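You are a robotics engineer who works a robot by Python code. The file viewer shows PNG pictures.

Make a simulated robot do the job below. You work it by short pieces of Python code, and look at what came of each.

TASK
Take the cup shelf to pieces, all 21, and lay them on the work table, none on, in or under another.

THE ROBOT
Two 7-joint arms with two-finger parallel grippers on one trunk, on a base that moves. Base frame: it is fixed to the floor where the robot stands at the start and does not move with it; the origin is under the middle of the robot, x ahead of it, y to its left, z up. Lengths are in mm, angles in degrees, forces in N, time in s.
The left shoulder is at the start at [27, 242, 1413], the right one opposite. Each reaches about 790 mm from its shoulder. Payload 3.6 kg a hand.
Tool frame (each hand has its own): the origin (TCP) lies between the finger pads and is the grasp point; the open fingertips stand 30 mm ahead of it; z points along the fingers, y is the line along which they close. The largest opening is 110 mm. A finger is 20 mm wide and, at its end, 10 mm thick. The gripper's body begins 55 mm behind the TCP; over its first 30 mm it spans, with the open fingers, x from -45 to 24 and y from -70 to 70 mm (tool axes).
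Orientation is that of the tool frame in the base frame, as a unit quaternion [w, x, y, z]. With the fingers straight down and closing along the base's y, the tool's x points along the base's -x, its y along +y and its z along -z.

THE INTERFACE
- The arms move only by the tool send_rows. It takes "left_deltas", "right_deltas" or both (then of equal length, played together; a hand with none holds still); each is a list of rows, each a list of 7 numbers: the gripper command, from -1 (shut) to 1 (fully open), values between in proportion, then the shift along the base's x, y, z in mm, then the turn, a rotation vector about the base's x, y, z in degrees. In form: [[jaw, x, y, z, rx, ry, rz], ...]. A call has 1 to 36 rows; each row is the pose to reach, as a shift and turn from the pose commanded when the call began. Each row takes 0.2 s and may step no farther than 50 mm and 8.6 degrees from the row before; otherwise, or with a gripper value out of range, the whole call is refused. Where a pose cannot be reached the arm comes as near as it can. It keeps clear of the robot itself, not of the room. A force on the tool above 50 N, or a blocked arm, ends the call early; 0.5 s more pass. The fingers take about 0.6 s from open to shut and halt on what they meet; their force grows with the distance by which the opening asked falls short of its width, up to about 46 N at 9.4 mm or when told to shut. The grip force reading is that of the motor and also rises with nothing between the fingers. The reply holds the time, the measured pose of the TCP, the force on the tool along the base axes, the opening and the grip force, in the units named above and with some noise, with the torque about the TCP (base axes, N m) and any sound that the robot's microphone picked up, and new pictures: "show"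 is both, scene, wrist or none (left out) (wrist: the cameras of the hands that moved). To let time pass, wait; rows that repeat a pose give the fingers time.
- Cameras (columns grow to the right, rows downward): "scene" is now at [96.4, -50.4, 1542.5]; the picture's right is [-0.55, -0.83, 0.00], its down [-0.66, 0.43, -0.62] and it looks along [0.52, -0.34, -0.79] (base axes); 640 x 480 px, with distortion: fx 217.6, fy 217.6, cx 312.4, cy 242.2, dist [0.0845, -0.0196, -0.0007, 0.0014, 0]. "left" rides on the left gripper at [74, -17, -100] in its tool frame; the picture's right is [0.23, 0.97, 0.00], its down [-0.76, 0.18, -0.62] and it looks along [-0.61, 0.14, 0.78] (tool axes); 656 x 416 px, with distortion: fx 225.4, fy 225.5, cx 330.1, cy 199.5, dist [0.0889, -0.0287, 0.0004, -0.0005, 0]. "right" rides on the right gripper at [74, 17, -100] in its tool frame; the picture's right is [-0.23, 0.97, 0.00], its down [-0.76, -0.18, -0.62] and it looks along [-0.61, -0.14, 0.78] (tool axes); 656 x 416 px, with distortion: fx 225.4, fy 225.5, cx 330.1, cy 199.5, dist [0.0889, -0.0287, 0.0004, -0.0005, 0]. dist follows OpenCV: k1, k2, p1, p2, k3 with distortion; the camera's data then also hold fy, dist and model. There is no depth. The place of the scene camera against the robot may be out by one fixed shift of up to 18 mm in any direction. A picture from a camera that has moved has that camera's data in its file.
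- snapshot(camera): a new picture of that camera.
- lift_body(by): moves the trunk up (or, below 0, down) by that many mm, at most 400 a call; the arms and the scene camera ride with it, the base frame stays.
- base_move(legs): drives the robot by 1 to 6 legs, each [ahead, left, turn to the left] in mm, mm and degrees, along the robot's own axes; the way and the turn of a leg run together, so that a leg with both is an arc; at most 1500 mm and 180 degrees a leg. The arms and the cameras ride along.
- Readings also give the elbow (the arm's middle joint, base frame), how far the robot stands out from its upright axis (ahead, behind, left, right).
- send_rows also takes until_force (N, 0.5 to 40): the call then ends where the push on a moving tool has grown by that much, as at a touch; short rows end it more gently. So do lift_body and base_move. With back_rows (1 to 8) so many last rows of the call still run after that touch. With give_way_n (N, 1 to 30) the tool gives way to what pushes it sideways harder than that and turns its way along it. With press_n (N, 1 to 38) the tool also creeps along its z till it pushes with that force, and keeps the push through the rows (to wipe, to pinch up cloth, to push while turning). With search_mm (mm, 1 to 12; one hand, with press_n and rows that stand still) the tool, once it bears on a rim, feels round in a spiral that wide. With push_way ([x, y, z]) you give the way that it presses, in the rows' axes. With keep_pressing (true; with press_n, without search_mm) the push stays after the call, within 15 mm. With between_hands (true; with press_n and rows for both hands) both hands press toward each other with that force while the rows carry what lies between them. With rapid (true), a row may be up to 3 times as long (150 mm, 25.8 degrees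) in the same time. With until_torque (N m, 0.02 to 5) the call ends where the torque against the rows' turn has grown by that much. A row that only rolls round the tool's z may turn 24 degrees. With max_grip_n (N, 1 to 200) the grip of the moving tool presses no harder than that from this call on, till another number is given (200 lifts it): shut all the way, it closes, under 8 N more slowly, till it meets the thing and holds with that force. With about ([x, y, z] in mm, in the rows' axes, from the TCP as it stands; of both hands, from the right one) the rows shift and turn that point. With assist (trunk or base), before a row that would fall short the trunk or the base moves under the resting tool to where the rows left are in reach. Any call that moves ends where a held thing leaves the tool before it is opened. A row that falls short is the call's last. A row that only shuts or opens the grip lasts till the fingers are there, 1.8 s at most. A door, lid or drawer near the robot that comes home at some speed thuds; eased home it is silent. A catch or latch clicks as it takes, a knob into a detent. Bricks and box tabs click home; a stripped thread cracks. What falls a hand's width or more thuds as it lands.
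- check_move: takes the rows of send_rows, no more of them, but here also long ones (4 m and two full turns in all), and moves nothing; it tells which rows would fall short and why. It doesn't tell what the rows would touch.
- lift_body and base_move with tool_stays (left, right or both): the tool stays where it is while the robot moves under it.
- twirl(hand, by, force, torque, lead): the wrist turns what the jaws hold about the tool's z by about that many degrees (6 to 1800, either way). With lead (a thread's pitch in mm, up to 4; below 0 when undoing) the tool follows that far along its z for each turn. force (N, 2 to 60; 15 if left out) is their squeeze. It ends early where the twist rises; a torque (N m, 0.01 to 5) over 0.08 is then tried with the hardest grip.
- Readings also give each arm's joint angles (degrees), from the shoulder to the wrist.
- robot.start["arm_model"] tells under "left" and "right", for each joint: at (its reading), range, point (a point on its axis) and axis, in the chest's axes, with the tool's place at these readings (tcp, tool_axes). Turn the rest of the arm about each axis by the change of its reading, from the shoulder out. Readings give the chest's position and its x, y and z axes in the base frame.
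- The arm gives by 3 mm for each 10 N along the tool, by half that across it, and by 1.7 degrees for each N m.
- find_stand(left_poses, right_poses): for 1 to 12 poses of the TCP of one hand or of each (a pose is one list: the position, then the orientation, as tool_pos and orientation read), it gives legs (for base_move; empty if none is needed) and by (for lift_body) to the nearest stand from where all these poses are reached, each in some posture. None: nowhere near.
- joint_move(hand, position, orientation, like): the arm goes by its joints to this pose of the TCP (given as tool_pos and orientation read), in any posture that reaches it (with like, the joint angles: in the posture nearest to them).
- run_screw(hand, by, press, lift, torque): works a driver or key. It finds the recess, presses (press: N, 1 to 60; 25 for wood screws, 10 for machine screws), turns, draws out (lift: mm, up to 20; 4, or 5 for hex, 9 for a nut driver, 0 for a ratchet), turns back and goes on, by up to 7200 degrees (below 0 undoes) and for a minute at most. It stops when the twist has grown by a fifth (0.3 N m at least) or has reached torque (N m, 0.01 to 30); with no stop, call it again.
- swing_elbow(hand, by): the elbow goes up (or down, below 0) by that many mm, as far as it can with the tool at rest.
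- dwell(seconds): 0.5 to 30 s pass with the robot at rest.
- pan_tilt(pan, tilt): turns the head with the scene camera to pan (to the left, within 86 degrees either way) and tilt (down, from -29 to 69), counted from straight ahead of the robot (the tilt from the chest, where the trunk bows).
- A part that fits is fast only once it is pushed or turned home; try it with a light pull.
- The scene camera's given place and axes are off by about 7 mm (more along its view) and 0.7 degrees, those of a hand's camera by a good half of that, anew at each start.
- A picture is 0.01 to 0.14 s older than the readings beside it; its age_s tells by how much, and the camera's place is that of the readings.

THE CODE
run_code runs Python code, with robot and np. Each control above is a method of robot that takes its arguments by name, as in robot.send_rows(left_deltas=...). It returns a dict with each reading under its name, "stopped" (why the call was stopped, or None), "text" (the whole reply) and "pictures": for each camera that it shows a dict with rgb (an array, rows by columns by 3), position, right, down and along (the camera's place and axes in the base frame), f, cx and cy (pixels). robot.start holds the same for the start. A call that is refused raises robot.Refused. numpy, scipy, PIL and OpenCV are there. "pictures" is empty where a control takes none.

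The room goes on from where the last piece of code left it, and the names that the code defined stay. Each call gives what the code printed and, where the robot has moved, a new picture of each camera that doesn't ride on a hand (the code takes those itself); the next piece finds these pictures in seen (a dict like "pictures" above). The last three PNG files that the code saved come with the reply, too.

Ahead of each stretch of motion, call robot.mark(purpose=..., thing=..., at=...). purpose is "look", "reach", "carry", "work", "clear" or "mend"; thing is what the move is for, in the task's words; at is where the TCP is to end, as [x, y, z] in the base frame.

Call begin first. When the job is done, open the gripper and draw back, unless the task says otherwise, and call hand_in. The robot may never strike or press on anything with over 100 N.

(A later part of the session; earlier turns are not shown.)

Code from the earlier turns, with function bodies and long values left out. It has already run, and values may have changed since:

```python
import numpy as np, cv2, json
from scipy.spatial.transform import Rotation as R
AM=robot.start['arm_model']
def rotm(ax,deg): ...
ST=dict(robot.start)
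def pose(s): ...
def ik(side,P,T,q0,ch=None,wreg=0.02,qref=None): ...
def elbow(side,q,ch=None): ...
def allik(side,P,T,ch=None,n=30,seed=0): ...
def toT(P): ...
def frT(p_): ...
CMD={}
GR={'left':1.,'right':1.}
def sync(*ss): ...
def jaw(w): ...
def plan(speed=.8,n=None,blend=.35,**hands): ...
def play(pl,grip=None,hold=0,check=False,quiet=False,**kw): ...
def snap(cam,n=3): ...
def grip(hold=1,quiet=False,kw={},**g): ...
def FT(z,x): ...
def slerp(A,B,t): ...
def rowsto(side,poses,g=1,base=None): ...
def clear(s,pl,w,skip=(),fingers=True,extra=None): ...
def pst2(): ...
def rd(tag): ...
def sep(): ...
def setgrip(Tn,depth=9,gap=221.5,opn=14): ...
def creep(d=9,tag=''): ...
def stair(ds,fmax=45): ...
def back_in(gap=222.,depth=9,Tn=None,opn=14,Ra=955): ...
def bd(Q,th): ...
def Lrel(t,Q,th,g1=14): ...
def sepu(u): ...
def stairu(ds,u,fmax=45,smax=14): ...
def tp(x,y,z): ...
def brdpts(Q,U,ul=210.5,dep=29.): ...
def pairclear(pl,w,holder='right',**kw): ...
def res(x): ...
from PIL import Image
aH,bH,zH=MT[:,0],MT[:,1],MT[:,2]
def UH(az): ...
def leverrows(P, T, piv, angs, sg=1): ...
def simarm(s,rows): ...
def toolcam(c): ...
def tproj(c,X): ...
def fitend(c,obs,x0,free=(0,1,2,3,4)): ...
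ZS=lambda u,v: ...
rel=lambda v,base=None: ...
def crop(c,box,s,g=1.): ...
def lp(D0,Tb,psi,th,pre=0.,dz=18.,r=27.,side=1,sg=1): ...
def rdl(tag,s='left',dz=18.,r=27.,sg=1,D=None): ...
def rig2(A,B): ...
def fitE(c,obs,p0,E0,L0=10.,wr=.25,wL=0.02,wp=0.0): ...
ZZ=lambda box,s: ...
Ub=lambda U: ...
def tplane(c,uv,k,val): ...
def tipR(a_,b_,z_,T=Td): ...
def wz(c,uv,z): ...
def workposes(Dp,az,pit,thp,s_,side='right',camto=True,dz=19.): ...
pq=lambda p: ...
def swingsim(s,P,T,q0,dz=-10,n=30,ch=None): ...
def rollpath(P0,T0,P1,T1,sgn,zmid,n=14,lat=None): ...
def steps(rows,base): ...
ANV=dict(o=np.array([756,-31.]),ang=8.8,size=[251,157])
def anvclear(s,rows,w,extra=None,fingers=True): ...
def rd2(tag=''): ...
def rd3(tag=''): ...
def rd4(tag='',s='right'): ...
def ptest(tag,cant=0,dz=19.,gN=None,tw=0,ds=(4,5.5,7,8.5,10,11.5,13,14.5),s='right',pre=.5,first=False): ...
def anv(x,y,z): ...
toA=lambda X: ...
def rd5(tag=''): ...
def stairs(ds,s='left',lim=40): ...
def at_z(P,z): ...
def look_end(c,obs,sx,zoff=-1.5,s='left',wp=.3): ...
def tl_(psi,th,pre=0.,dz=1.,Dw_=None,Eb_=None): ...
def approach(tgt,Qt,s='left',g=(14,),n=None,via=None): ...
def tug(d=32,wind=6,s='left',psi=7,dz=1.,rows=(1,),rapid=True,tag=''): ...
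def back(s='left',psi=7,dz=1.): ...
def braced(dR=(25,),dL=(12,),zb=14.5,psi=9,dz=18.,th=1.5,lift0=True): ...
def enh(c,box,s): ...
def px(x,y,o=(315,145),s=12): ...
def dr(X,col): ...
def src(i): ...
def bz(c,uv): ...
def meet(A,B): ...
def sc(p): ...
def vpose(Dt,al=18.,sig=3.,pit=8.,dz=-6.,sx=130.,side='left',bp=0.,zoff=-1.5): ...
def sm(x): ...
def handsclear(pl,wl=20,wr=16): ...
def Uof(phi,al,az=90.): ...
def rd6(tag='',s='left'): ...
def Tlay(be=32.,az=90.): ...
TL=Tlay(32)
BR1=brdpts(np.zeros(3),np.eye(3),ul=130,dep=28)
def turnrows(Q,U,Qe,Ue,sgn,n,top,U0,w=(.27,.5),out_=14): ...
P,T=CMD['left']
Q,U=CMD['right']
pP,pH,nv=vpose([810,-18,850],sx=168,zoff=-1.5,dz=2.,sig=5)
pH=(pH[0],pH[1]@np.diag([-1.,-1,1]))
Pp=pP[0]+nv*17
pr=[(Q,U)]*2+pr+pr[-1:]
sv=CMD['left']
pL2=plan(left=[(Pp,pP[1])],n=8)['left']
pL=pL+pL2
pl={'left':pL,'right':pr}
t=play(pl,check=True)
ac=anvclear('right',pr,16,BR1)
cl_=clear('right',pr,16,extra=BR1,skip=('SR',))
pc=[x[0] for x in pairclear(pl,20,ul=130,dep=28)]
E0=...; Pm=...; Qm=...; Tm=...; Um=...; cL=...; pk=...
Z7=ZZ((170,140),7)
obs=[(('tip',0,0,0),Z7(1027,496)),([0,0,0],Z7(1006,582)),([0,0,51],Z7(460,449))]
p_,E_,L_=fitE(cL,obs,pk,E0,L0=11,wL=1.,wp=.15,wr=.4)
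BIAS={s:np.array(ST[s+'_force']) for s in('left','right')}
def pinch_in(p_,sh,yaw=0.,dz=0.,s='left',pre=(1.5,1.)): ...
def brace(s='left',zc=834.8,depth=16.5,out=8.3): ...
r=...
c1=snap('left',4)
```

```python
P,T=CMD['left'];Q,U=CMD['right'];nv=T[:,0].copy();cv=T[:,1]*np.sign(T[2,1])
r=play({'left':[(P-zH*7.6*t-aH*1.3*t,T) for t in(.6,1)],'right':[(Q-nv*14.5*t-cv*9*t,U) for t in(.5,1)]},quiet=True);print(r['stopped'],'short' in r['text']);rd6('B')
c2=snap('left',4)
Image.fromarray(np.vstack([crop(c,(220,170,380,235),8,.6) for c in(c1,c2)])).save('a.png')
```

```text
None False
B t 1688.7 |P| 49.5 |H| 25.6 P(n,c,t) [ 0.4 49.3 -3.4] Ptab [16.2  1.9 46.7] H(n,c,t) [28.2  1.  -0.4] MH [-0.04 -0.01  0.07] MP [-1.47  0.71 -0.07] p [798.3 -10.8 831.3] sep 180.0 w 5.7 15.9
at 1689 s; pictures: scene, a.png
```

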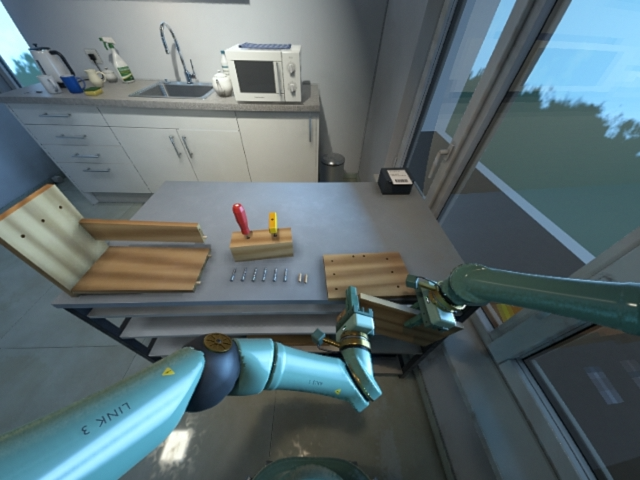

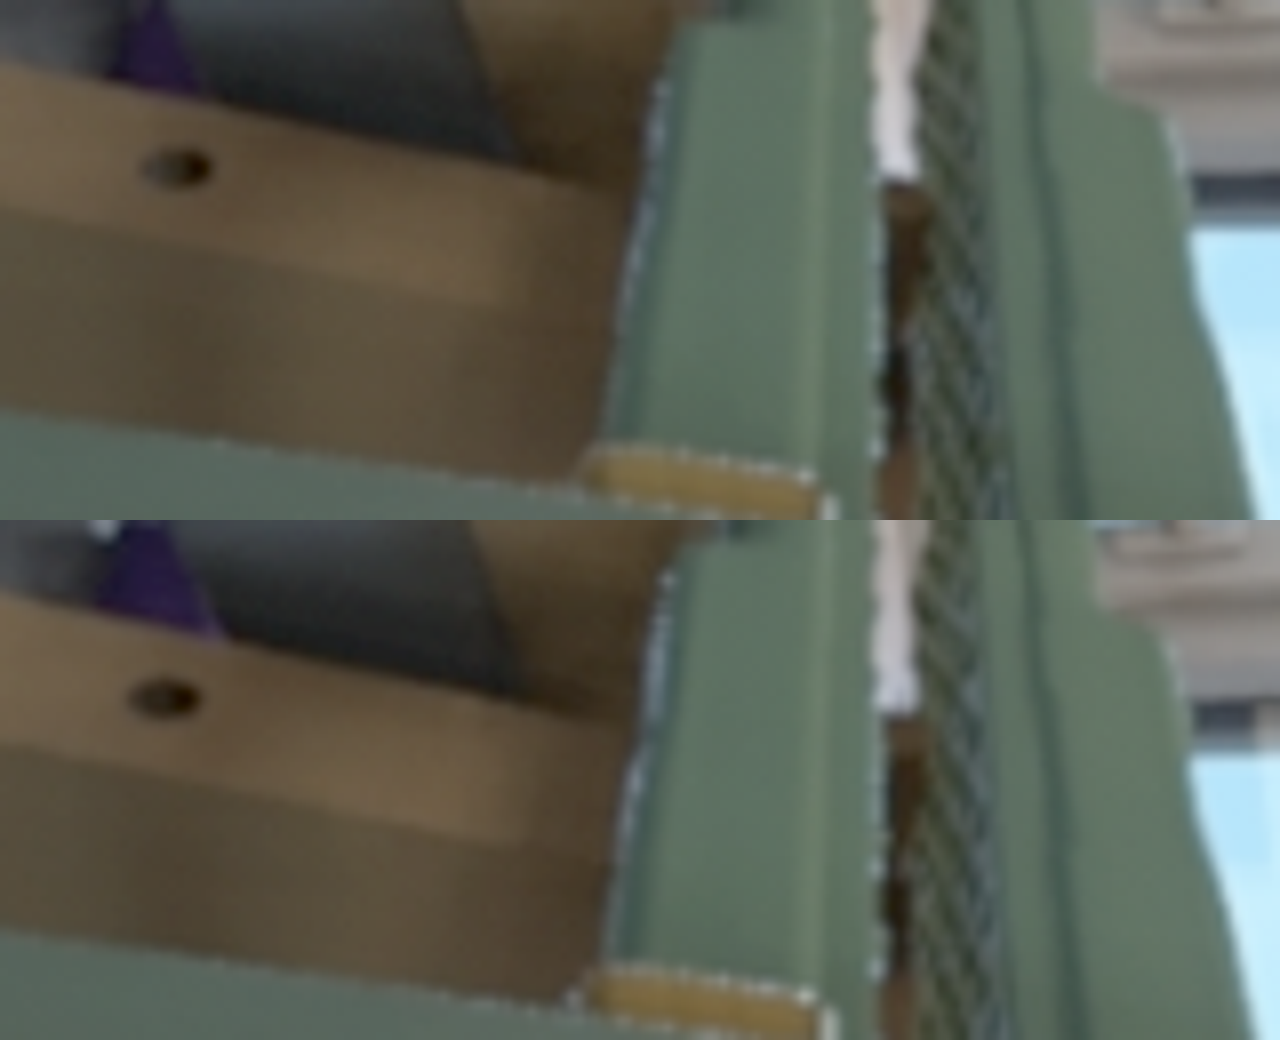

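```python
P,T=CMD['left'];Q,U=CMD['right']
r=play({'left':[(P+zH*2.4+aH*.3,T)],'right':[(Q-nv*11-cv*3.5,U)]},quiet=True);print(r['stopped'],'short' in r['text']);rd6('C')
c3=snap('left',4)
Image.fromarray(np.vstack([crop(c,(220,170,380,235),8,.6) for c in(c2,c3)])).save('a.png')
```

```text
stopped in row 1 (left hand): the force on the tool passed its limit at 50 N (the readings are from after the stop); the commanded pose is now the measured one False
C t 1689.3 |P| 6.2 |H| 3.7 P(n,c,t) [0.2 5.6 2.3] Ptab [2.7 2.5 5. ] H(n,c,t) [1.9 1.1 0. ] MH [ 0.03 -0.13  0.05] MP [-0.28  0.06 -0.  ] p [801.7  -8.  833. ] sep 180.7 w 6.2 15.9
at 1689 s; hardest force stop 50 N; pictures: scene, a.png
```

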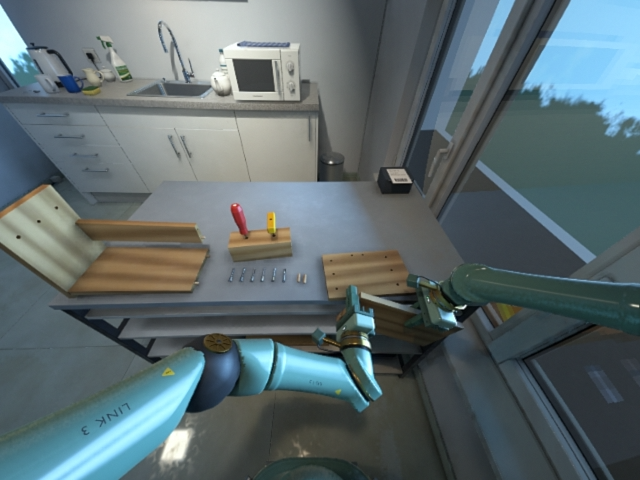

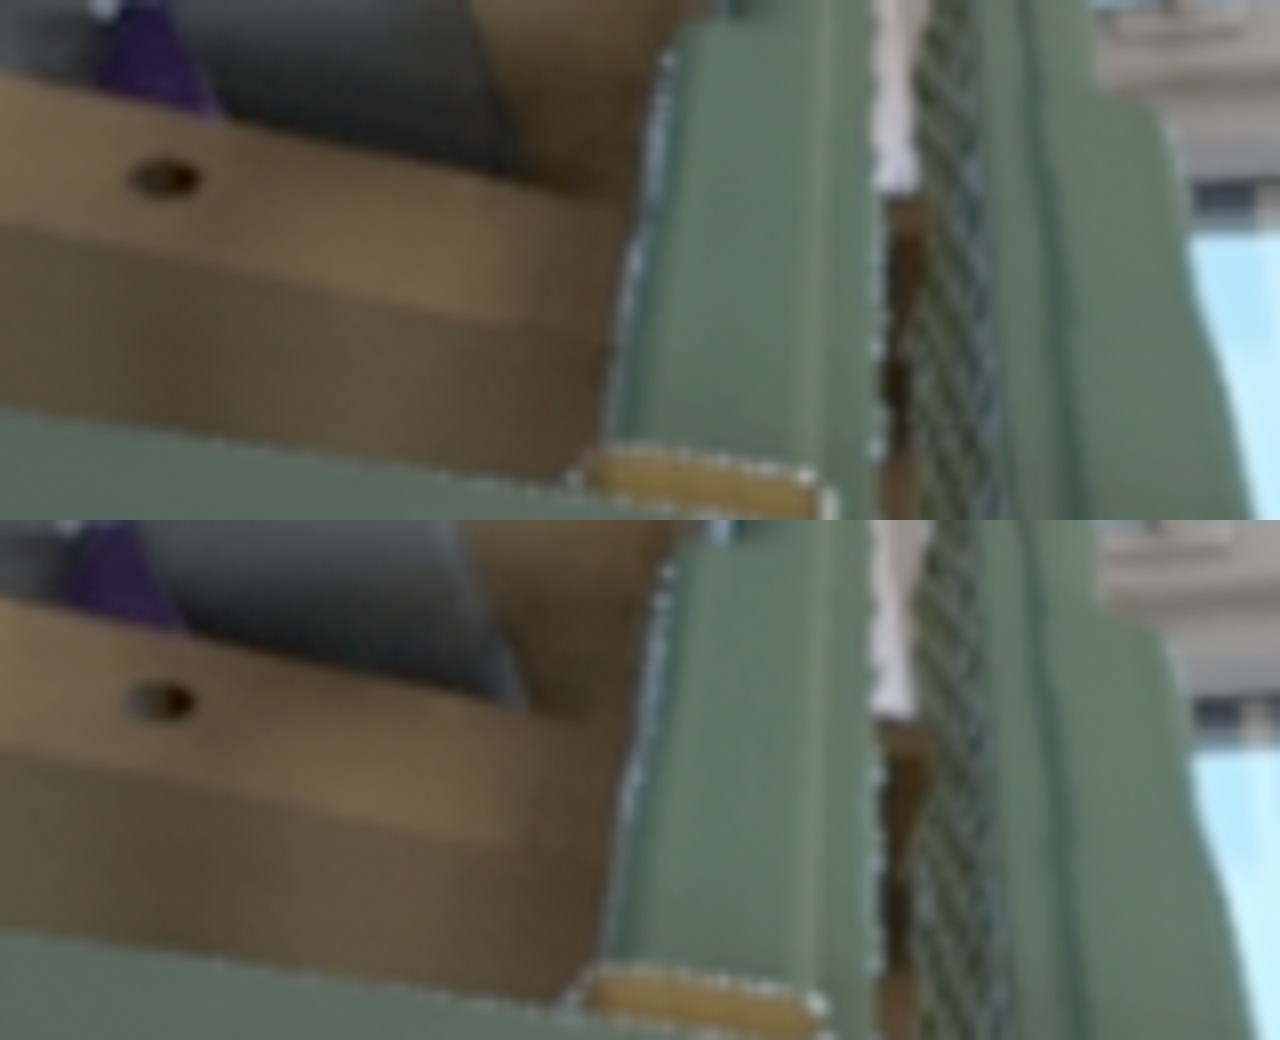

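```python
sync();P,T=CMD['left'];Q,U=CMD['right'];nv=T[:,0].copy();cv=T[:,1]*np.sign(T[2,1])
robot.mark(purpose='work',thing='dowel in the upper board',at=P.round().tolist())
r=play({'left':[(P-zH*18*t-aH*3.9*u,T) for t,u in[(.4,.1),(.8,.5),(1,1)]],'right':[(Q-zH*6*t-nv*15.5*u,U) for t,u in[(.4,-.05),(.8,.3),(1,1)]]},quiet=True);print(r['stopped'],'short' in r['text']);rd6('B')
c4=snap('left',4)
Image.fromarray(np.vstack([crop(c,(220,170,380,235),8,.6) for c in(c3,c4)])).save('a.png')
```

```text
None False
B t 1690.5 |P| 47.7 |H| 23.5 P(n,c,t) [ 6.7 47.3 -1.8] Ptab [ 9.  -0.7 46.8] H(n,c,t) [26.2  3.2  1.4] MH [-0.06 -0.16  0.24] MP [-1.01  0.56  0.04] p [802.3 -10.1 830.2] sep 181.8 w 5.6 15.9
at 1691 s; pictures: scene, a.png
```

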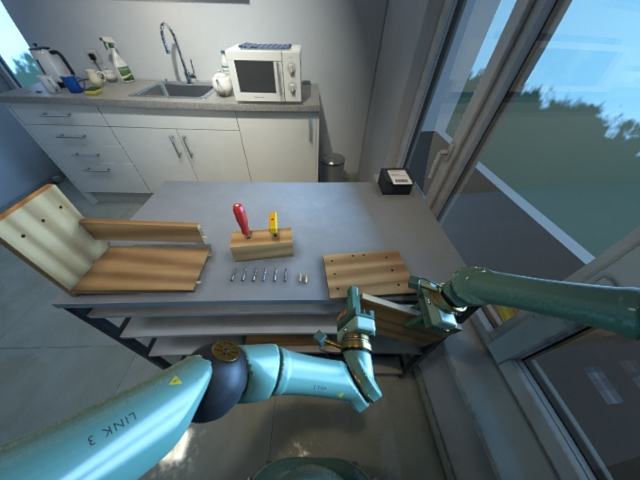

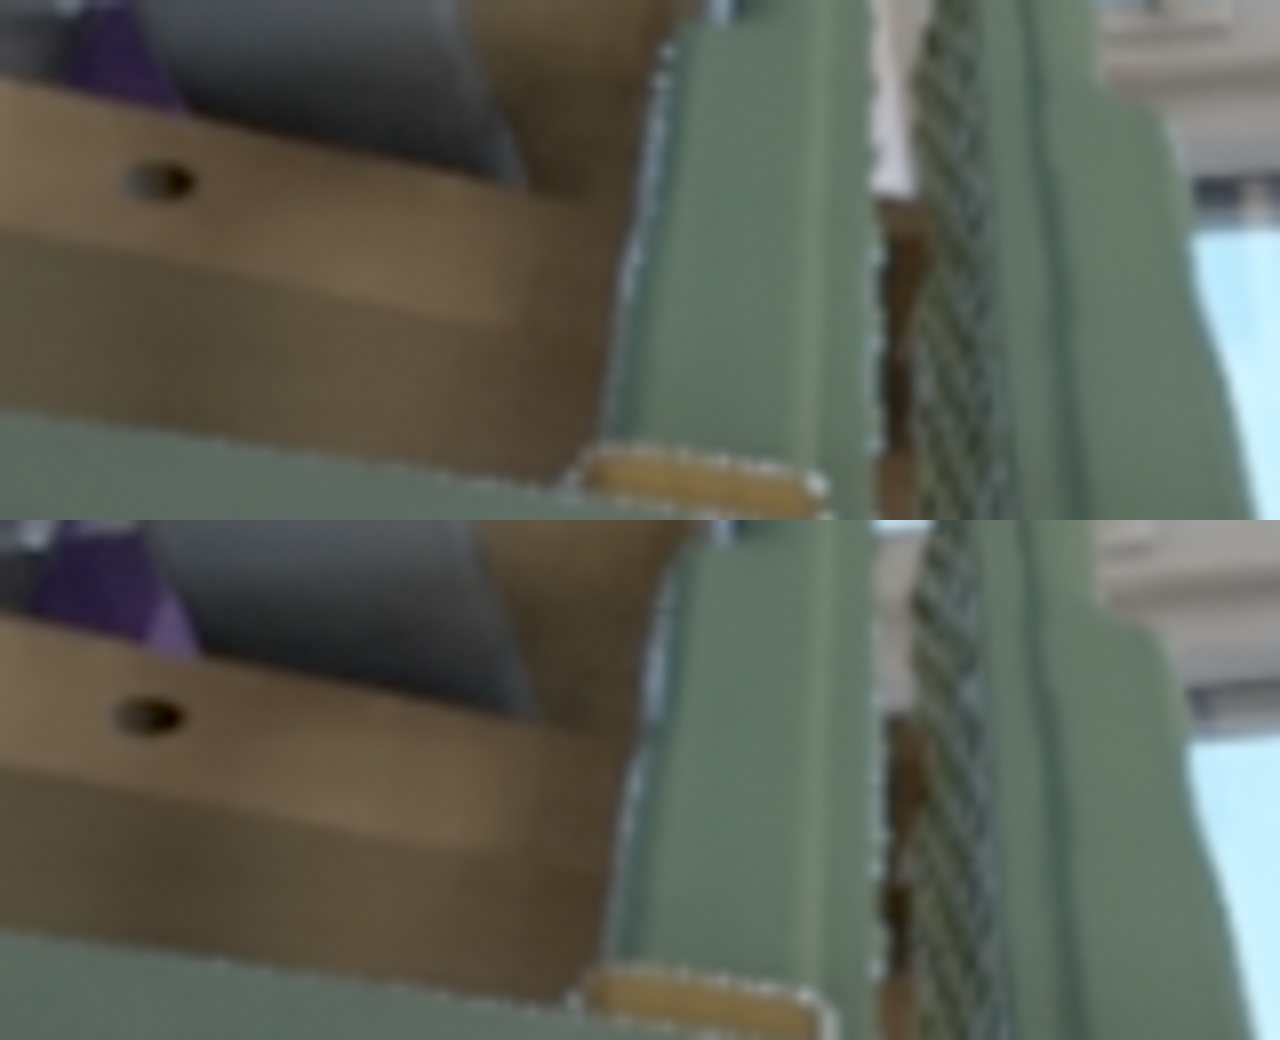

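```python
P,T=CMD['left'];Q,U=CMD['right']
r=play({'left':[(P+zH*2.8-aH*2.8,T)],'right':[(Q-nv*12-cv*1.,U)]},quiet=True);print(r['stopped'],'short' in r['text']);rd6('C')
c5=snap('left',4)
Image.fromarray(np.vstack([crop(c,(220,170,380,235),8,.6) for c in(c4,c5)])).save('a.png')
```

```text
None False
C t 1691.2 |P| 44.3 |H| 25.4 P(n,c,t) [-15.8  41.   -0.2] Ptab [28.5 -1.1 33.9] H(n,c,t) [28.2  3.4 -0.4] MH [0.04 0.   0.36] MP [-0.95  0.58 -0.22] p [809.2 -11.7 830.9] sep 188.1 w 5.7 15.9
at 1691 s; pictures: scene, a.png
```

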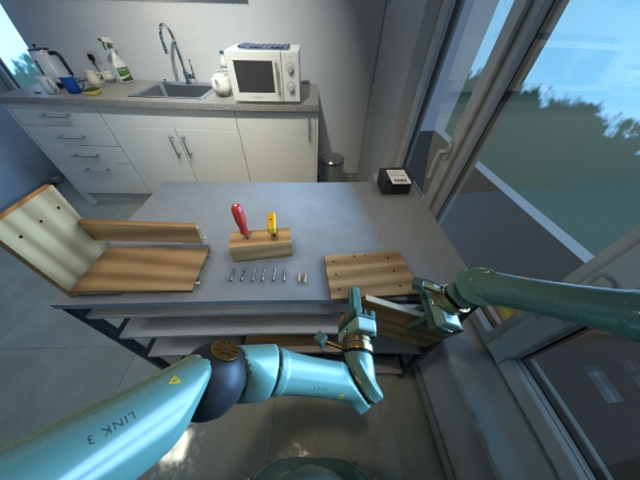

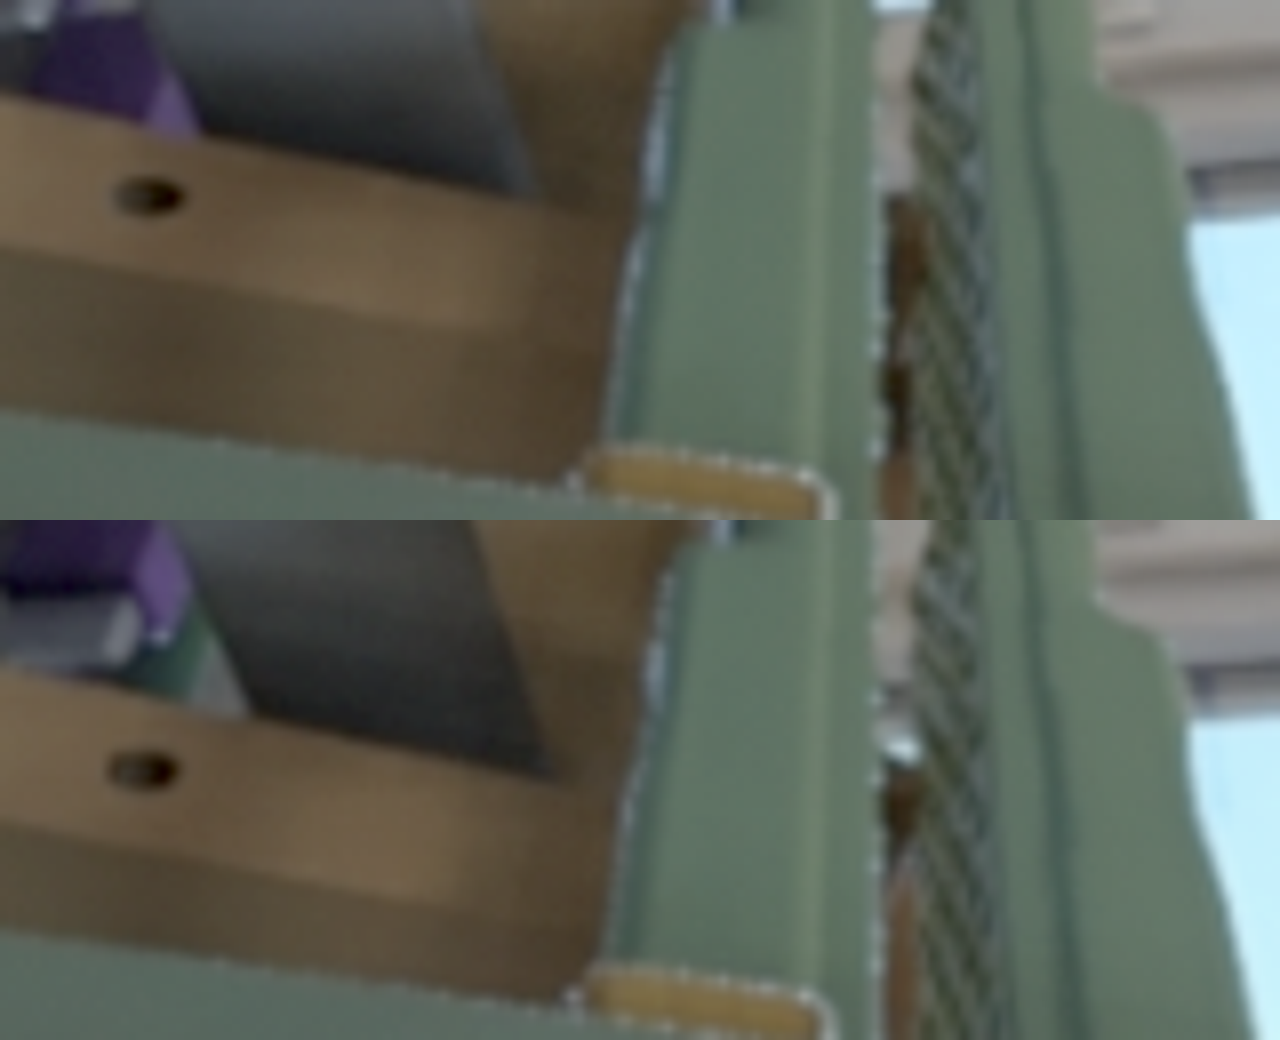

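```python
P,T=CMD['left'];Q,U=CMD['right']
Ps=P+zH*15.2+aH*6.7;Qs=Q+zH*6+nv*27.5+cv*1.   # the poses at the stop
sh=aH*7.3-bH*1.5+zH*7;Pt=Ps+sh;Qt=Qs+sh+nv*7.8
robot.mark(purpose='mend',thing='dowel in the upper board',at=Pt.round().tolist())
r=play({'left':[(P+(Pt-P)*t,T) for t in(.35,.72,.95,1,1)],'right':[(Q+(Qt-Q)*t,U) for t in(.25,.55,.8,.95,1)]},grip={'left':[-1,jaw(7),jaw(12),jaw(12),jaw(12)]},quiet=True);print(r['stopped'],'short' in r['text']);rd6('in')
c0=snap('left',6)
r=grip(left=-1,quiet=True);rd6('shut');c1=snap('left',4)
Image.fromarray(np.vstack([crop(c,(220,170,380,235),8,.6) for c in(c0,c1)])).save('a.png');print(ST['left_joint angles'])
```

```text
None False
in t 1692.4 |P| 27.0 |H| 28.9 P(n,c,t) [28.   1.1 -1.4] Ptab [-25.3   1.1   9.3] H(n,c,t) [-25.4  -1.5   0.1] MH [ 0.1  -0.4  -0.58] MP [-0.04 -0.12  0.18] p [799.1  -5.6 838.5] sep 194.6 w 11.9 16.0
shut t 1693.0 |P| 25.5 |H| 29.6 P(n,c,t) [26.4  2.  -1. ] Ptab [-23.5   1.4   9.7] H(n,c,t) [-25.8  -2.1   2.3] MH [ 0.05 -0.4  -0.69] MP [-0.05 -0.14  0.02] p [800.   -6.6 839.3] sep 192.9 w 0.0 15.8
[52.1, -11.8, -113.4, 59.9, -3.1, -103.8, 42.5]
at 1693 s; pictures: scene, a.png
```

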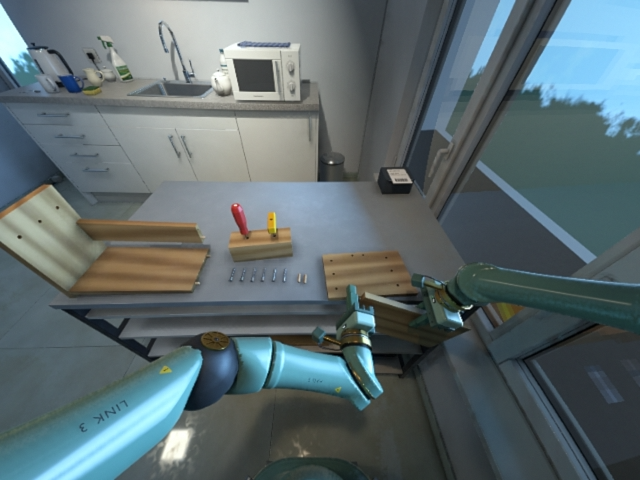

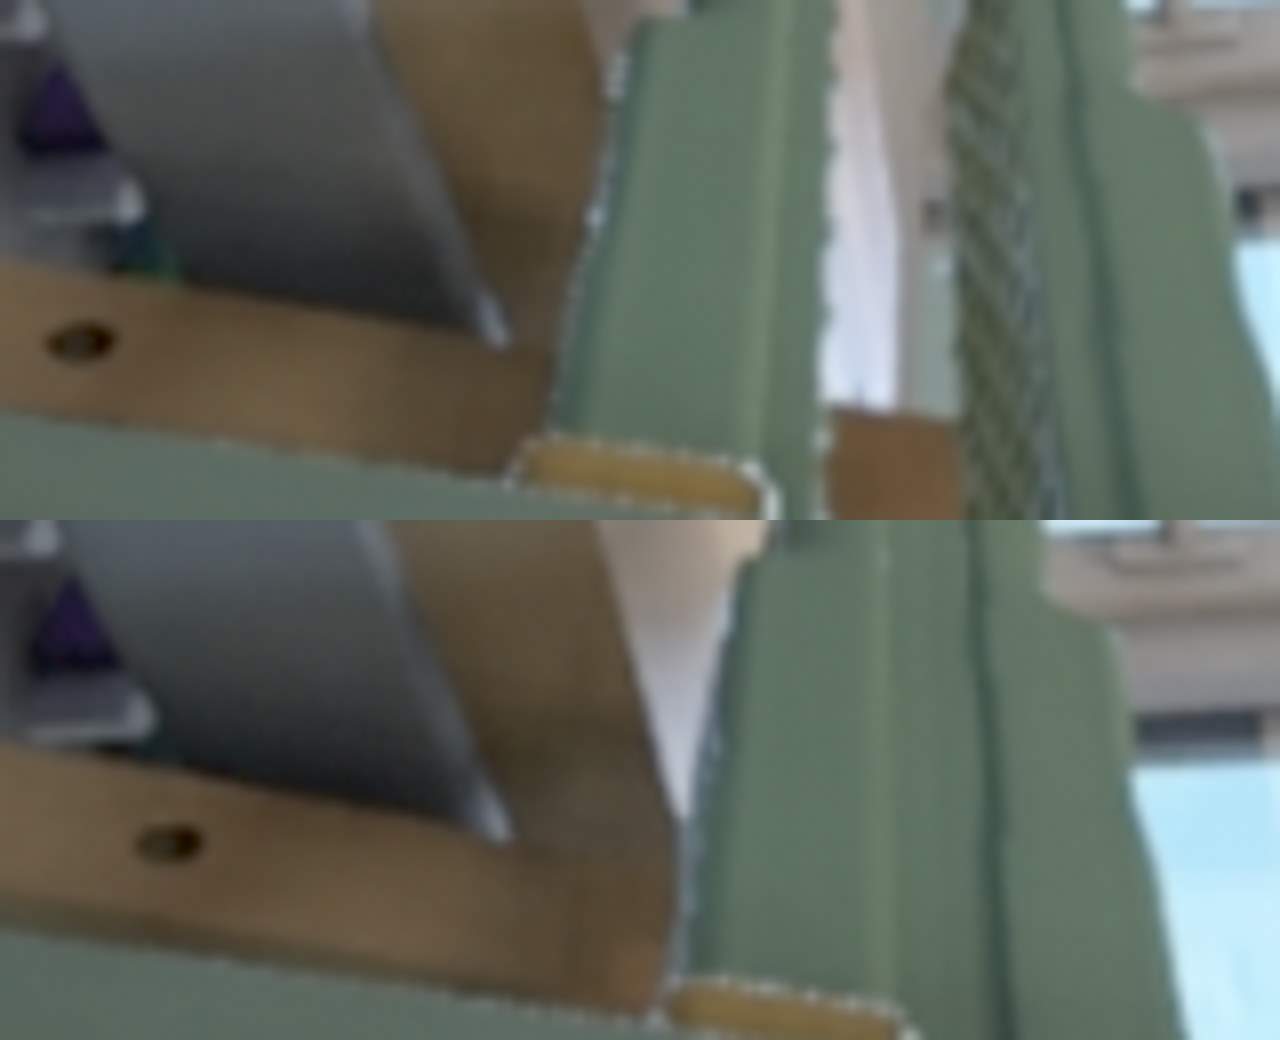

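```python
P,T=CMD['left'];Q,U=CMD['right']
r=play({'left':[(P+(nv*11+zH*7-bH*2)*t,T) for t in(.4,.8,1,1)],'right':[(Q+(-nv*12+zH*8-bH*2)*t,U) for t in(.4,.8,1,1)]},grip={'left':[-1,jaw(6),jaw(20),jaw(20)]},quiet=True);print(r['stopped'],'short' in r['text']);rd6('off')
cL=snap('left',6);Image.fromarray(crop(cL,(170,140,370,250),7,.55)).save('a.png')
Pm,Tm=cL['tool'];Qm,Um=pose('right');pk=Tm.T@(Qm+Um@np.array([170.3,-.4,4.9])-Pm);E0=Tm.T@Um;print(pk.round(1))
for x in([0,0,0],[11,0,0],[0,0,51]): print(x,((tproj(cL,np.array([pk+E0@np.array(x,float)]))[0]+.5-[170,140])*7).round())
```

```text
None False
off t 1694.7 |P| 0.5 |H| 5.8 P(n,c,t) [ 1.   0.4 -0.4] Ptab [ 0.1 -0.2  0.4] H(n,c,t) [ 0.7 -0.7 -0.9] MH [-0.05 -0.   -0.21] MP [-0.01 -0.01  0.  ] p [798.4 -11.5 846.6] sep 193.4 w 19.7 15.9
[-23.1   1.3  -3.1]
[0, 0, 0] [1070.  624.]
[11, 0, 0] [1099.  537.]
[0, 0, 51] [499. 496.]
at 1695 s; pictures: scene, a.png
```

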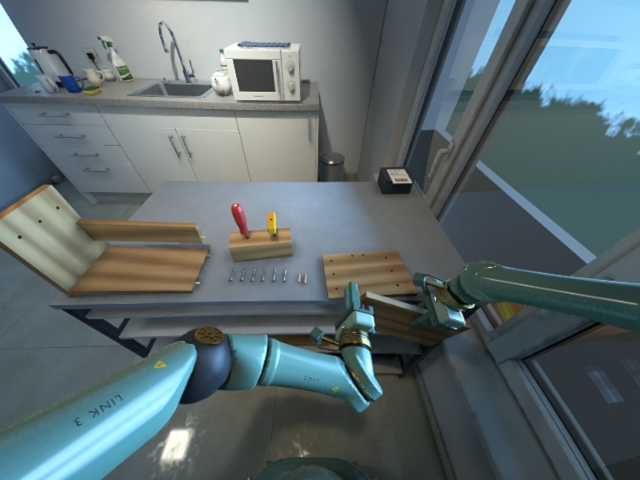

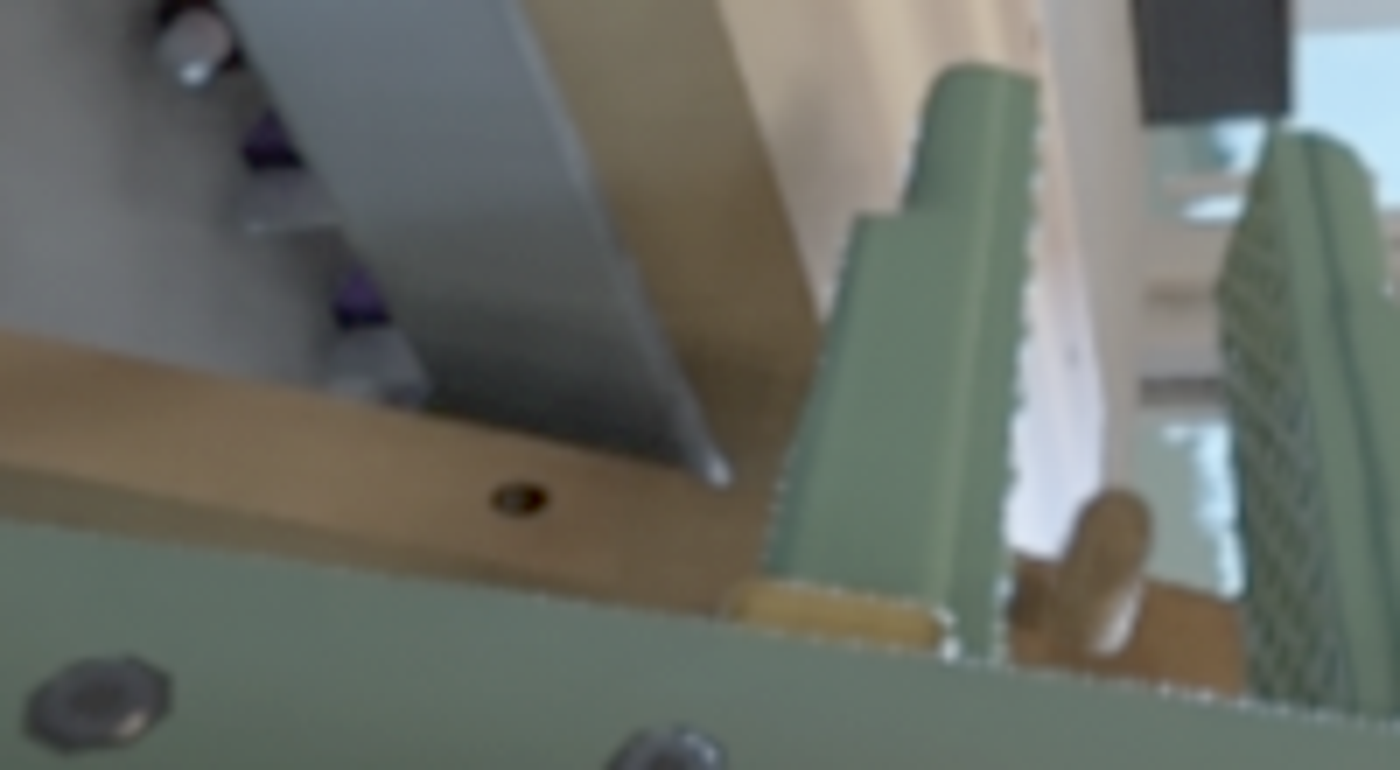

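```python
obs=[(('tip',0,0,0),Z7(1116,516)),([0,0,0],Z7(1088,624)),([0,0,51],Z7(519,499))]
p_,E_,L_=fitE(cL,obs,pk,E0,L0=13,wL=.05,wp=.15,wr=.4)
print([wz(cL,Z7(*q),817).round(1).tolist() for q in[(718,0),(822,320)]],'foot',toT(Pm+Tm@p_).round(1))
BIAS={s:np.array(ST[s+'_force']) for s in('left','right')}
robot.mark(purpose='reach',thing='dowel in the upper board',at=(CMD['left'][0]-nv*13).round().tolist())
r=pinch_in(p_,bH*3+zH*1,yaw=0,dz=0.)
if r and 5.4<ST['left_gripper_width']<6.8:
    robot.mark(purpose='work',thing='dowel in the upper board',at=(CMD['left'][0]-zH*12).round().tolist())
    r=brace(depth=16.5,out=9.5)
c1=snap('left',4);Image.fromarray(crop(c1,(220,130,380,240),8,.6)).save('a.png')
```

```text
p [-23.2   2.7  -2.6] rot [-0.3 -0.2 -0.8] L 13.3 res [ 0.4  0.1 -0.4 -0.2 -0.   0. ]
[[769.1, 6.4, 817.0], [804.1, 8.3, 817.0]] foot [821.1 -16.  842.3]
shut t 1697.1 |P| 1.1 |H| 4.7 P(n,c,t) [ 0.3 -1.4  0.6] Ptab [-0.5  0.5 -0.8] H(n,c,t) [0.8 0.8 0.5] MH [-0.01  0.02 -0.06] MP [ 0.01 -0.01  0.07] p [811.1 -11.5 846. ] sep 180.3 w 5.9 15.9
None False gap 11.2 Fn -0.2 Hc 1.1
press t 1698.5 |P| 31.9 |H| 7.9 P(n,c,t) [ 4.4 31.2 -0.2] Ptab [ 5.5  0.3 31.4] H(n,c,t) [ 3.8 -2.4  1.2] MH [-0.13  0.   -0.77] MP [-0.64  0.2  -0.16] p [811.1 -11.8 832.5] sep 180.8 w 5.8 15.9
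at 1698 s; pictures: scene, a.png
```

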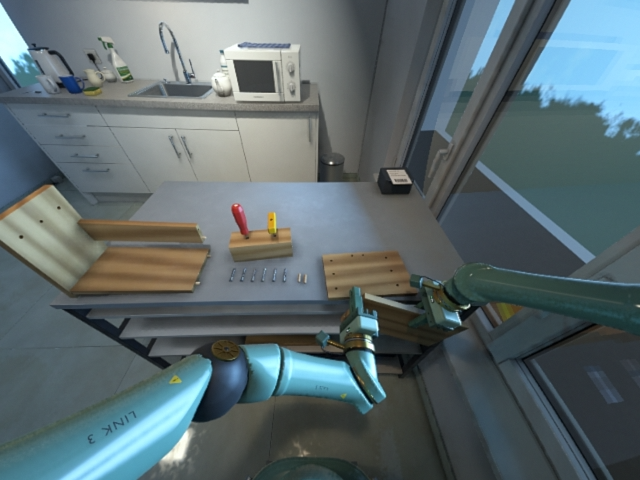

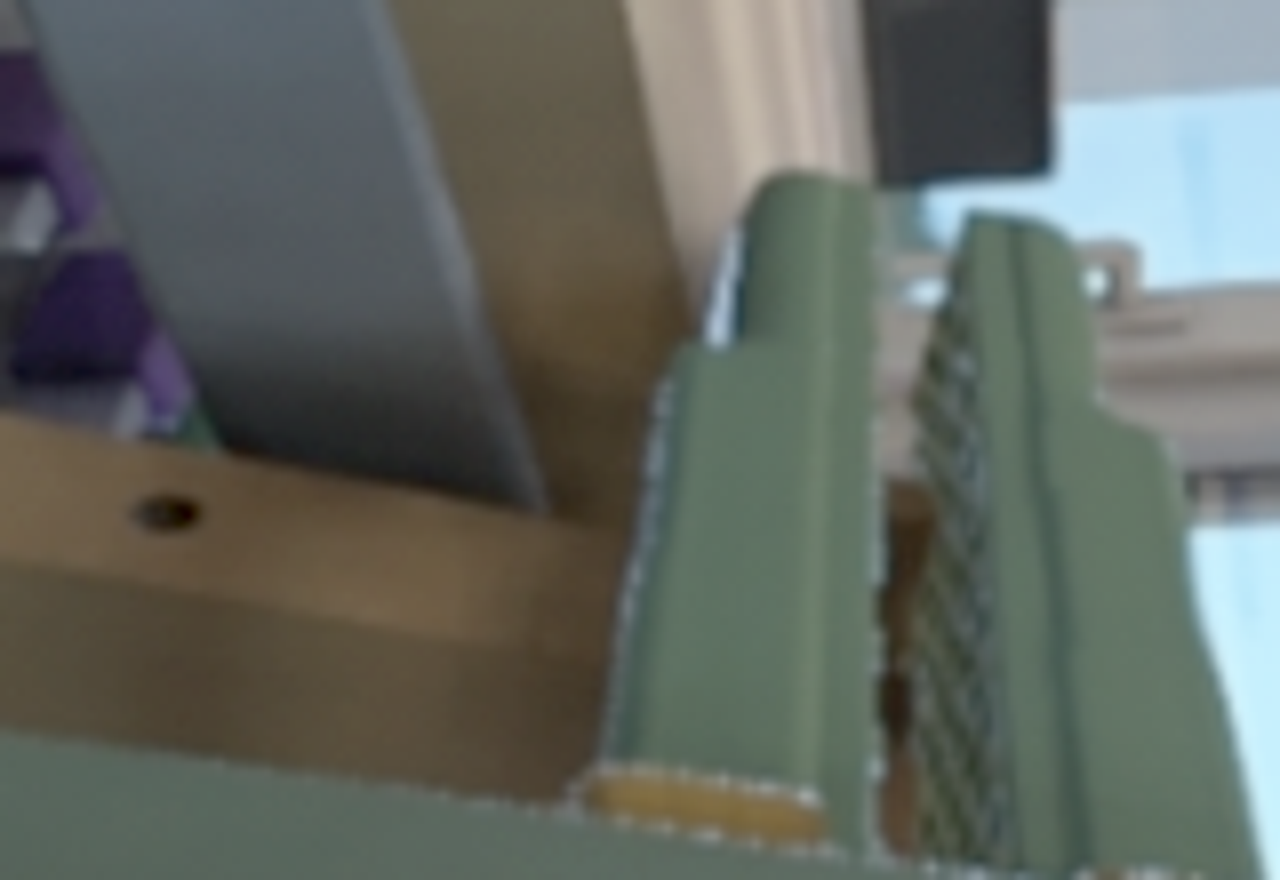

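```python
P,T=CMD['left'];Q,U=CMD['right'];nv=T[:,0].copy();cv=T[:,1]*np.sign(T[2,1])
r=play({'left':[(P-zH*5*t-aH*5*u,T) for t,u in[(.8,.6),(1,1),(1,1)]],'right':[(Q-nv*d-cv*c_,U) for d,c_ in[(11,5),(21,7),(26,7)]]},quiet=True);print(r['stopped'],'short' in r['text']);rd6('C')
c2=snap('left',4)
Image.fromarray(np.vstack([crop(c,(220,170,380,235),8,.6) for c in(c1,c2)])).save('a.png')
```

```text
None False
C t 1700.1 |P| 43.0 |H| 5.2 P(n,c,t) [ 0.5 42.5  2.4] Ptab [12.9  2.6 40.9] H(n,c,t) [0.9 0.3 0.3] MH [-0.01  0.02 -0.19] MP [-1.06  0.1  -0.35] p [808.4 -12.2 830.2] sep 208.8 w 5.8 15.9
at 1700 s; pictures: scene, a.png
```

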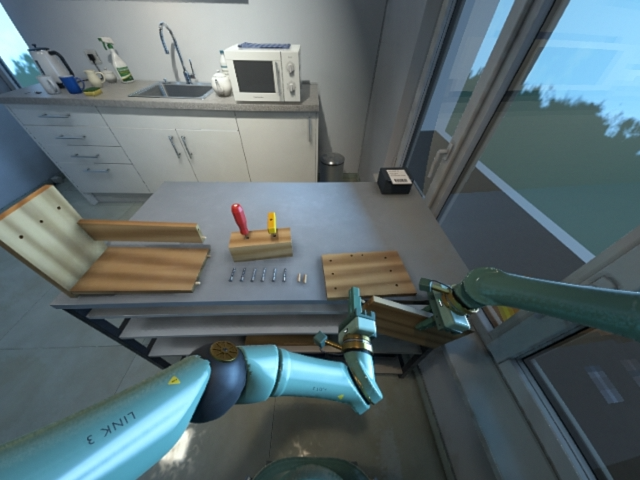

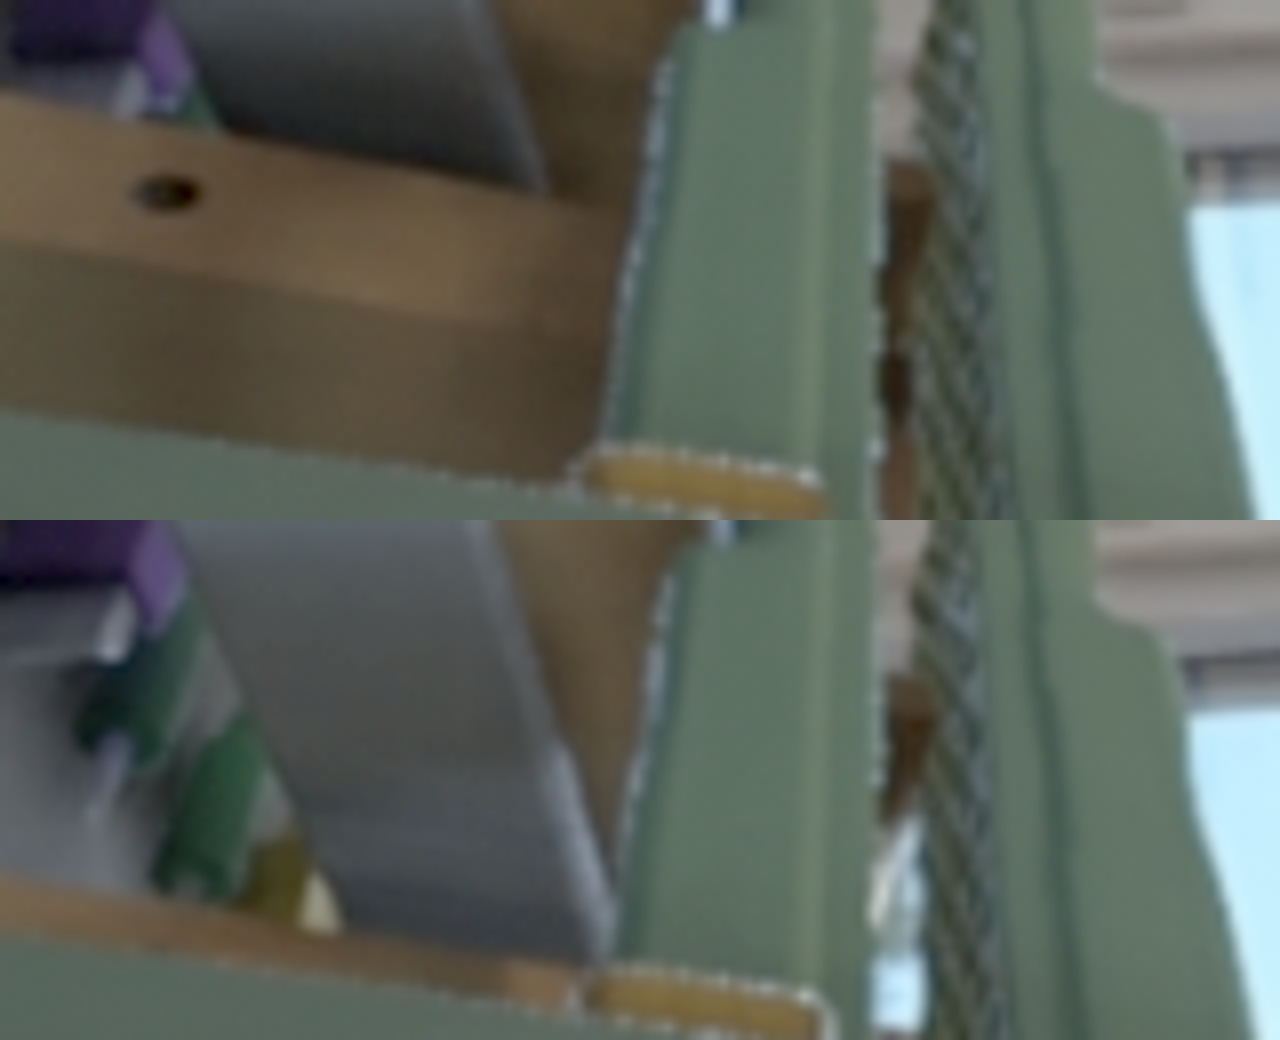

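```python
P,T=CMD['left'];Q,U=CMD['right']
print(ST['left_joint angles'],ST['right_joint angles'])
def rotdeg(A,B): return round(float(np.degrees(R.from_matrix(A@B.T).magnitude())))
def simfrom(s,q,rows):
    out=[]
    for P_,T_ in rows:
        q,e=ik(s,P_,T_,q);out.append((q.copy(),e,toT(elbow(s,q))))
    return out
def lin(A,B,n): return [(A[0]+(B[0]-A[0])*t,slerp(A[1],B[1],t)) for t in np.linspace(0,1,n+1)[1:]]
for sR in(1,-1):
    UR=FT([-1,0,0],[0,sR,0]);QR=frT([811,0,1050])
    o=simarm('right',lin((Q,U),(QR,UR),16));print('R cam',sR,rotdeg(UR,U),o[-1][0].round(),max(x[1] for x in o).round(1),o[-1][2].round())
    ndir=-UR[:,0]  # towards the last dowel
    for sL in(1,-1):
        UL=FT([1,0,0],[0,sL,0]);PL_=frT([726,0,1050]);camto=(UL[:,0]@ndir)>0
        _,pH_,n_=vpose([830,-14,850],sx=125,zoff=-17,dz=2.,sig=6,side='right');Uh=pH_[1]@np.diag([-1.,-1,1]) if camto else pH_[1]
        o1=simarm('left',lin((P,T),(frT([708,76,830]),TL),10)+lin((frT([708,76,830]),TL),(PL_,UL),14)+lin((PL_,UL),(pH_[0],Uh),16))
        print('   L cam',sL,'camto',camto,rotdeg(UL,TL),rotdeg(Uh,UL),o1[23][0].round(),o1[-1][0].round(),max(x[1] for x in o1).round(1),o1[-1][2].round())
    pP_,_,_=vpose([830,-14,850],sx=125,zoff=-17,dz=2.,sig=6,side='right')
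    o2=simfrom('right',o[-1][0],lin((QR,UR),pP_,16));print('   R puller',rotdeg(pP_[1],UR),o2[-1][0].round(),max(x[1] for x in o2).round(1),o2[-1][2].round())
```

```text
[50.0, -14.4, -115.6, 53.4, -6.9, -102.5, 47.2] [70.3, 54.2, -103.8, 82.1, 111.7, -49.6, 128.7]
R cam 1 106 [ 46.  52. -57. 104. 163. -38. 171.] 60.5 [1164. -279. 1064.]
   L cam 1 camto False 104 113 [  83.   32. -102.   91.    8.   39.  -45.] [  83.    8. -118.   77.   99.  -47.    0.] 0.0 [ 433. -123. 1132.]
   L cam -1 camto True 140 113 [ 110.   15. -146.   91.  -88.  -67.  -49.] [  80.   10. -114.   80.   90.  -51. -171.] 9.3 [ 425. -127. 1121.]
   R puller 87 [  2.  21. -38. 104. 102.  42. 145.] 46.6 [1029. -427.  921.]
R cam -1 113 [ 47.  44. -48.  91. 163. -67.  22.] 0.0 [1137. -256. 1051.]
   L cam 1 camto True 104 107 [  83.   32. -102.   91.    8.   39.  -45.] [  98.   -6. -146.   77.  -63.   22.  -29.] 0.0 [ 499. -114. 1203.]
   L cam -1 camto False 140 107 [ 110.   15. -146.   91.  -88.  -67.  -49.] [  99.   -5. -146.   84.  -97.   17. -171.] 42.1 [ 494. -113. 1208.]
   R puller 172 [-11. -10.  -7. 104. 163.   6.  74.] 0.0 [ 876. -489.  918.]
at 1700 s; pictures: none, as the robot has not moved
```

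```python
def show(s,P_,T_,tag):
    S_=allik(s,P_,T_,n=40);print(tag)
    out=[]
    for x in S_:
        q=x[0] if isinstance(x,tuple) else x
        rg=np.array(AM[s]['range']);m=np.minimum(q-rg[:,0],rg[:,1]-q).min();out.append((m,q.round().astype(int).tolist(),toT(elbow(s,q)).round().astype(int).tolist()))
    for m,q,e in sorted(out,reverse=True)[:5]: print('   %.0f'%m,q,e)
pP_,pH_,n_=vpose([830,-14,850],sx=125,zoff=-17,dz=2.,sig=6,side='right')
show('right',*pP_,'R puller')
for sR in(1,-1): show('right',frT([811,0,1050]),FT([-1,0,0],[0,sR,0]),'R handover %d'%sR)
show('left',*pH_,'L holder cam away');show('left',pH_[0],pH_[1]@np.diag([-1.,-1,1]),'L holder cam to')
```

```text
R puller
   40 [1, 20, -36, 104, -57, -40, -15] [1022, -433, 919]
   40 [1, 20, -37, 104, -57, -41, -14] [1025, -431, 919]
   40 [8, 27, -47, 104, -52, -51, -5] [1055, -402, 931]
   40 [8, 27, -48, 104, -51, -52, -5] [1058, -398, 933]
   40 [7, 26, -46, 104, -52, -51, -6] [1054, -403, 931]
R handover 1
   53 [65, 51, -75, 91, -29, 60, -29] [1158, -236, 1108]
   53 [56, 48, -62, 91, -40, 63, -22] [1151, -246, 1082]
   53 [71, 51, -85, 91, -20, 59, -34] [1161, -229, 1128]
   53 [71, 51, -85, 91, -20, 59, -34] [1161, -229, 1128]
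   53 [54, 47, -58, 91, -43, 64, -20] [1148, -248, 1073]
R handover -1
   36 [83, 51, -101, 91, -7, 60, 136] [1159, -215, 1161]
   34 [81, 51, -98, 91, -10, 60, 138] [1160, -218, 1154]
   27 [31, 14, -3, 91, 137, -105, 58] [1010, -274, 956]
   25 [70, 51, -82, 91, -22, 60, 147] [1160, -230, 1123]
   22 [33, 25, -15, 91, 142, -90, 47] [1059, -274, 975]
L holder cam away
   36 [64, 13, -88, 77, 85, -71, 1] [411, -162, 1051]
   36 [61, 13, -85, 77, 84, -74, 1] [412, -168, 1042]
   35 [59, 12, -81, 77, 82, -76, 0] [413, -174, 1034]
   35 [71, 12, -99, 77, 89, -63, 2] [413, -146, 1079]
   35 [56, 12, -77, 77, 81, -80, 0] [415, -181, 1024]
L holder cam to
   36 [69, 13, -96, 77, -128, 66, -34] [412, -150, 1071]
   36 [68, 13, -95, 77, -128, 66, -35] [412, -152, 1068]
   34 [67, 13, -94, 77, -130, 67, -35] [412, -153, 1065]
   34 [75, 11, -105, 77, -119, 58, -29] [418, -137, 1096]
   34 [67, 13, -93, 77, -130, 67, -35] [412, -154, 1065]
at 1700 s; pictures: none, as the robot has not moved
```

```python
def chk(s,segs,n=9):
    rows=[];A=CMD[s]
    for B in segs: rows+=lin(A,B,n);A=B
    rows=[rows[i] for i in np.unique(np.linspace(0,len(rows)-1,min(36,len(rows))).round().astype(int))]
    return robot.check_move(**{s+'_deltas':rowsto(s,rows,GR[s],CMD[s])})['text'][:330]
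layL=(frT([708,76,830]),TL)
Ucto=pH_[1]@np.diag([-1.,-1,1])
for xl,Uh in[([0,1,0],Ucto),([0,-1,0],pH_[1]),([0,0,1],Ucto)]:
    UL=FT([1,0,0],xl);print('L',xl,chk('left',[layL,(frT([600,10,1000]),slerp(TL,UL,.7)),(frT([726,0,1050]),UL),(pH_[0],Uh)]))
    show('left',frT([726,0,1050]),UL,'')
UR=FT([-1,0,0],[0,-1,0])
print('R',chk('right',[(frT([960,-40,960]),slerp(U,UR,.25)),(frT([811,0,1050]),UR),(frT([900,0,1050]),UR)]))
```

```text
L [0, 1, 0] every row is in reach

   53 [76, 33, -92, 91, -6, 37, -34] [308, -162, 1122]
   53 [72, 33, -86, 91, -16, 37, -27] [308, -169, 1105]
   53 [65, 32, -76, 91, -32, 39, -16] [312, -180, 1079]
   53 [65, 32, -76, 91, -32, 39, -16] [312, -180, 1079]
   53 [64, 32, -75, 91, -34, 39, -15] [312, -182, 1076]
L [0, -1, 0] left hand would fall short: row 34, 35, 36 (row 34: joint 3, 5 at its end (1 is at the shoulder); short by 8.0 mm and 5.0 degrees; another posture of the arm reaches the last pose; with assist the robot looks for a place from which the rows are in reach)

   34 [42, 19, -40, 91, 130, -61, 38] [369, -228, 988]
   34 [43, 19, -40, 91, 130, -61, 38] [368, -228, 989]
   34 [81, 32, -99, 91, 4, 38, 138] [309, -156, 1139]
   32 [44, 20, -42, 91, 132, -59, 36] [362, -225, 994]
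   32 [92, 29, -115, 91, 26, 44, 120] [321, -140, 1184]
L [0, 0, 1] every row is in reach

   53 [66, 32, -76, 91, -31, 39, -106] [311, -180, 1081]
   53 [62, 31, -71, 91, -39, 41, -101] [315, -186, 1066]
   53 [59, 30, -67, 91, -45, 42, -98] [318, -191, 1057]
   51 [54, 28, -59, 91, -56, 46, -92] [328, -201, 1036]
   50 [53, 27, -58, 91, -58, 47, -91] [330, -203, 1033]
R every row is in reach
at 1700 s; pictures: scene
```

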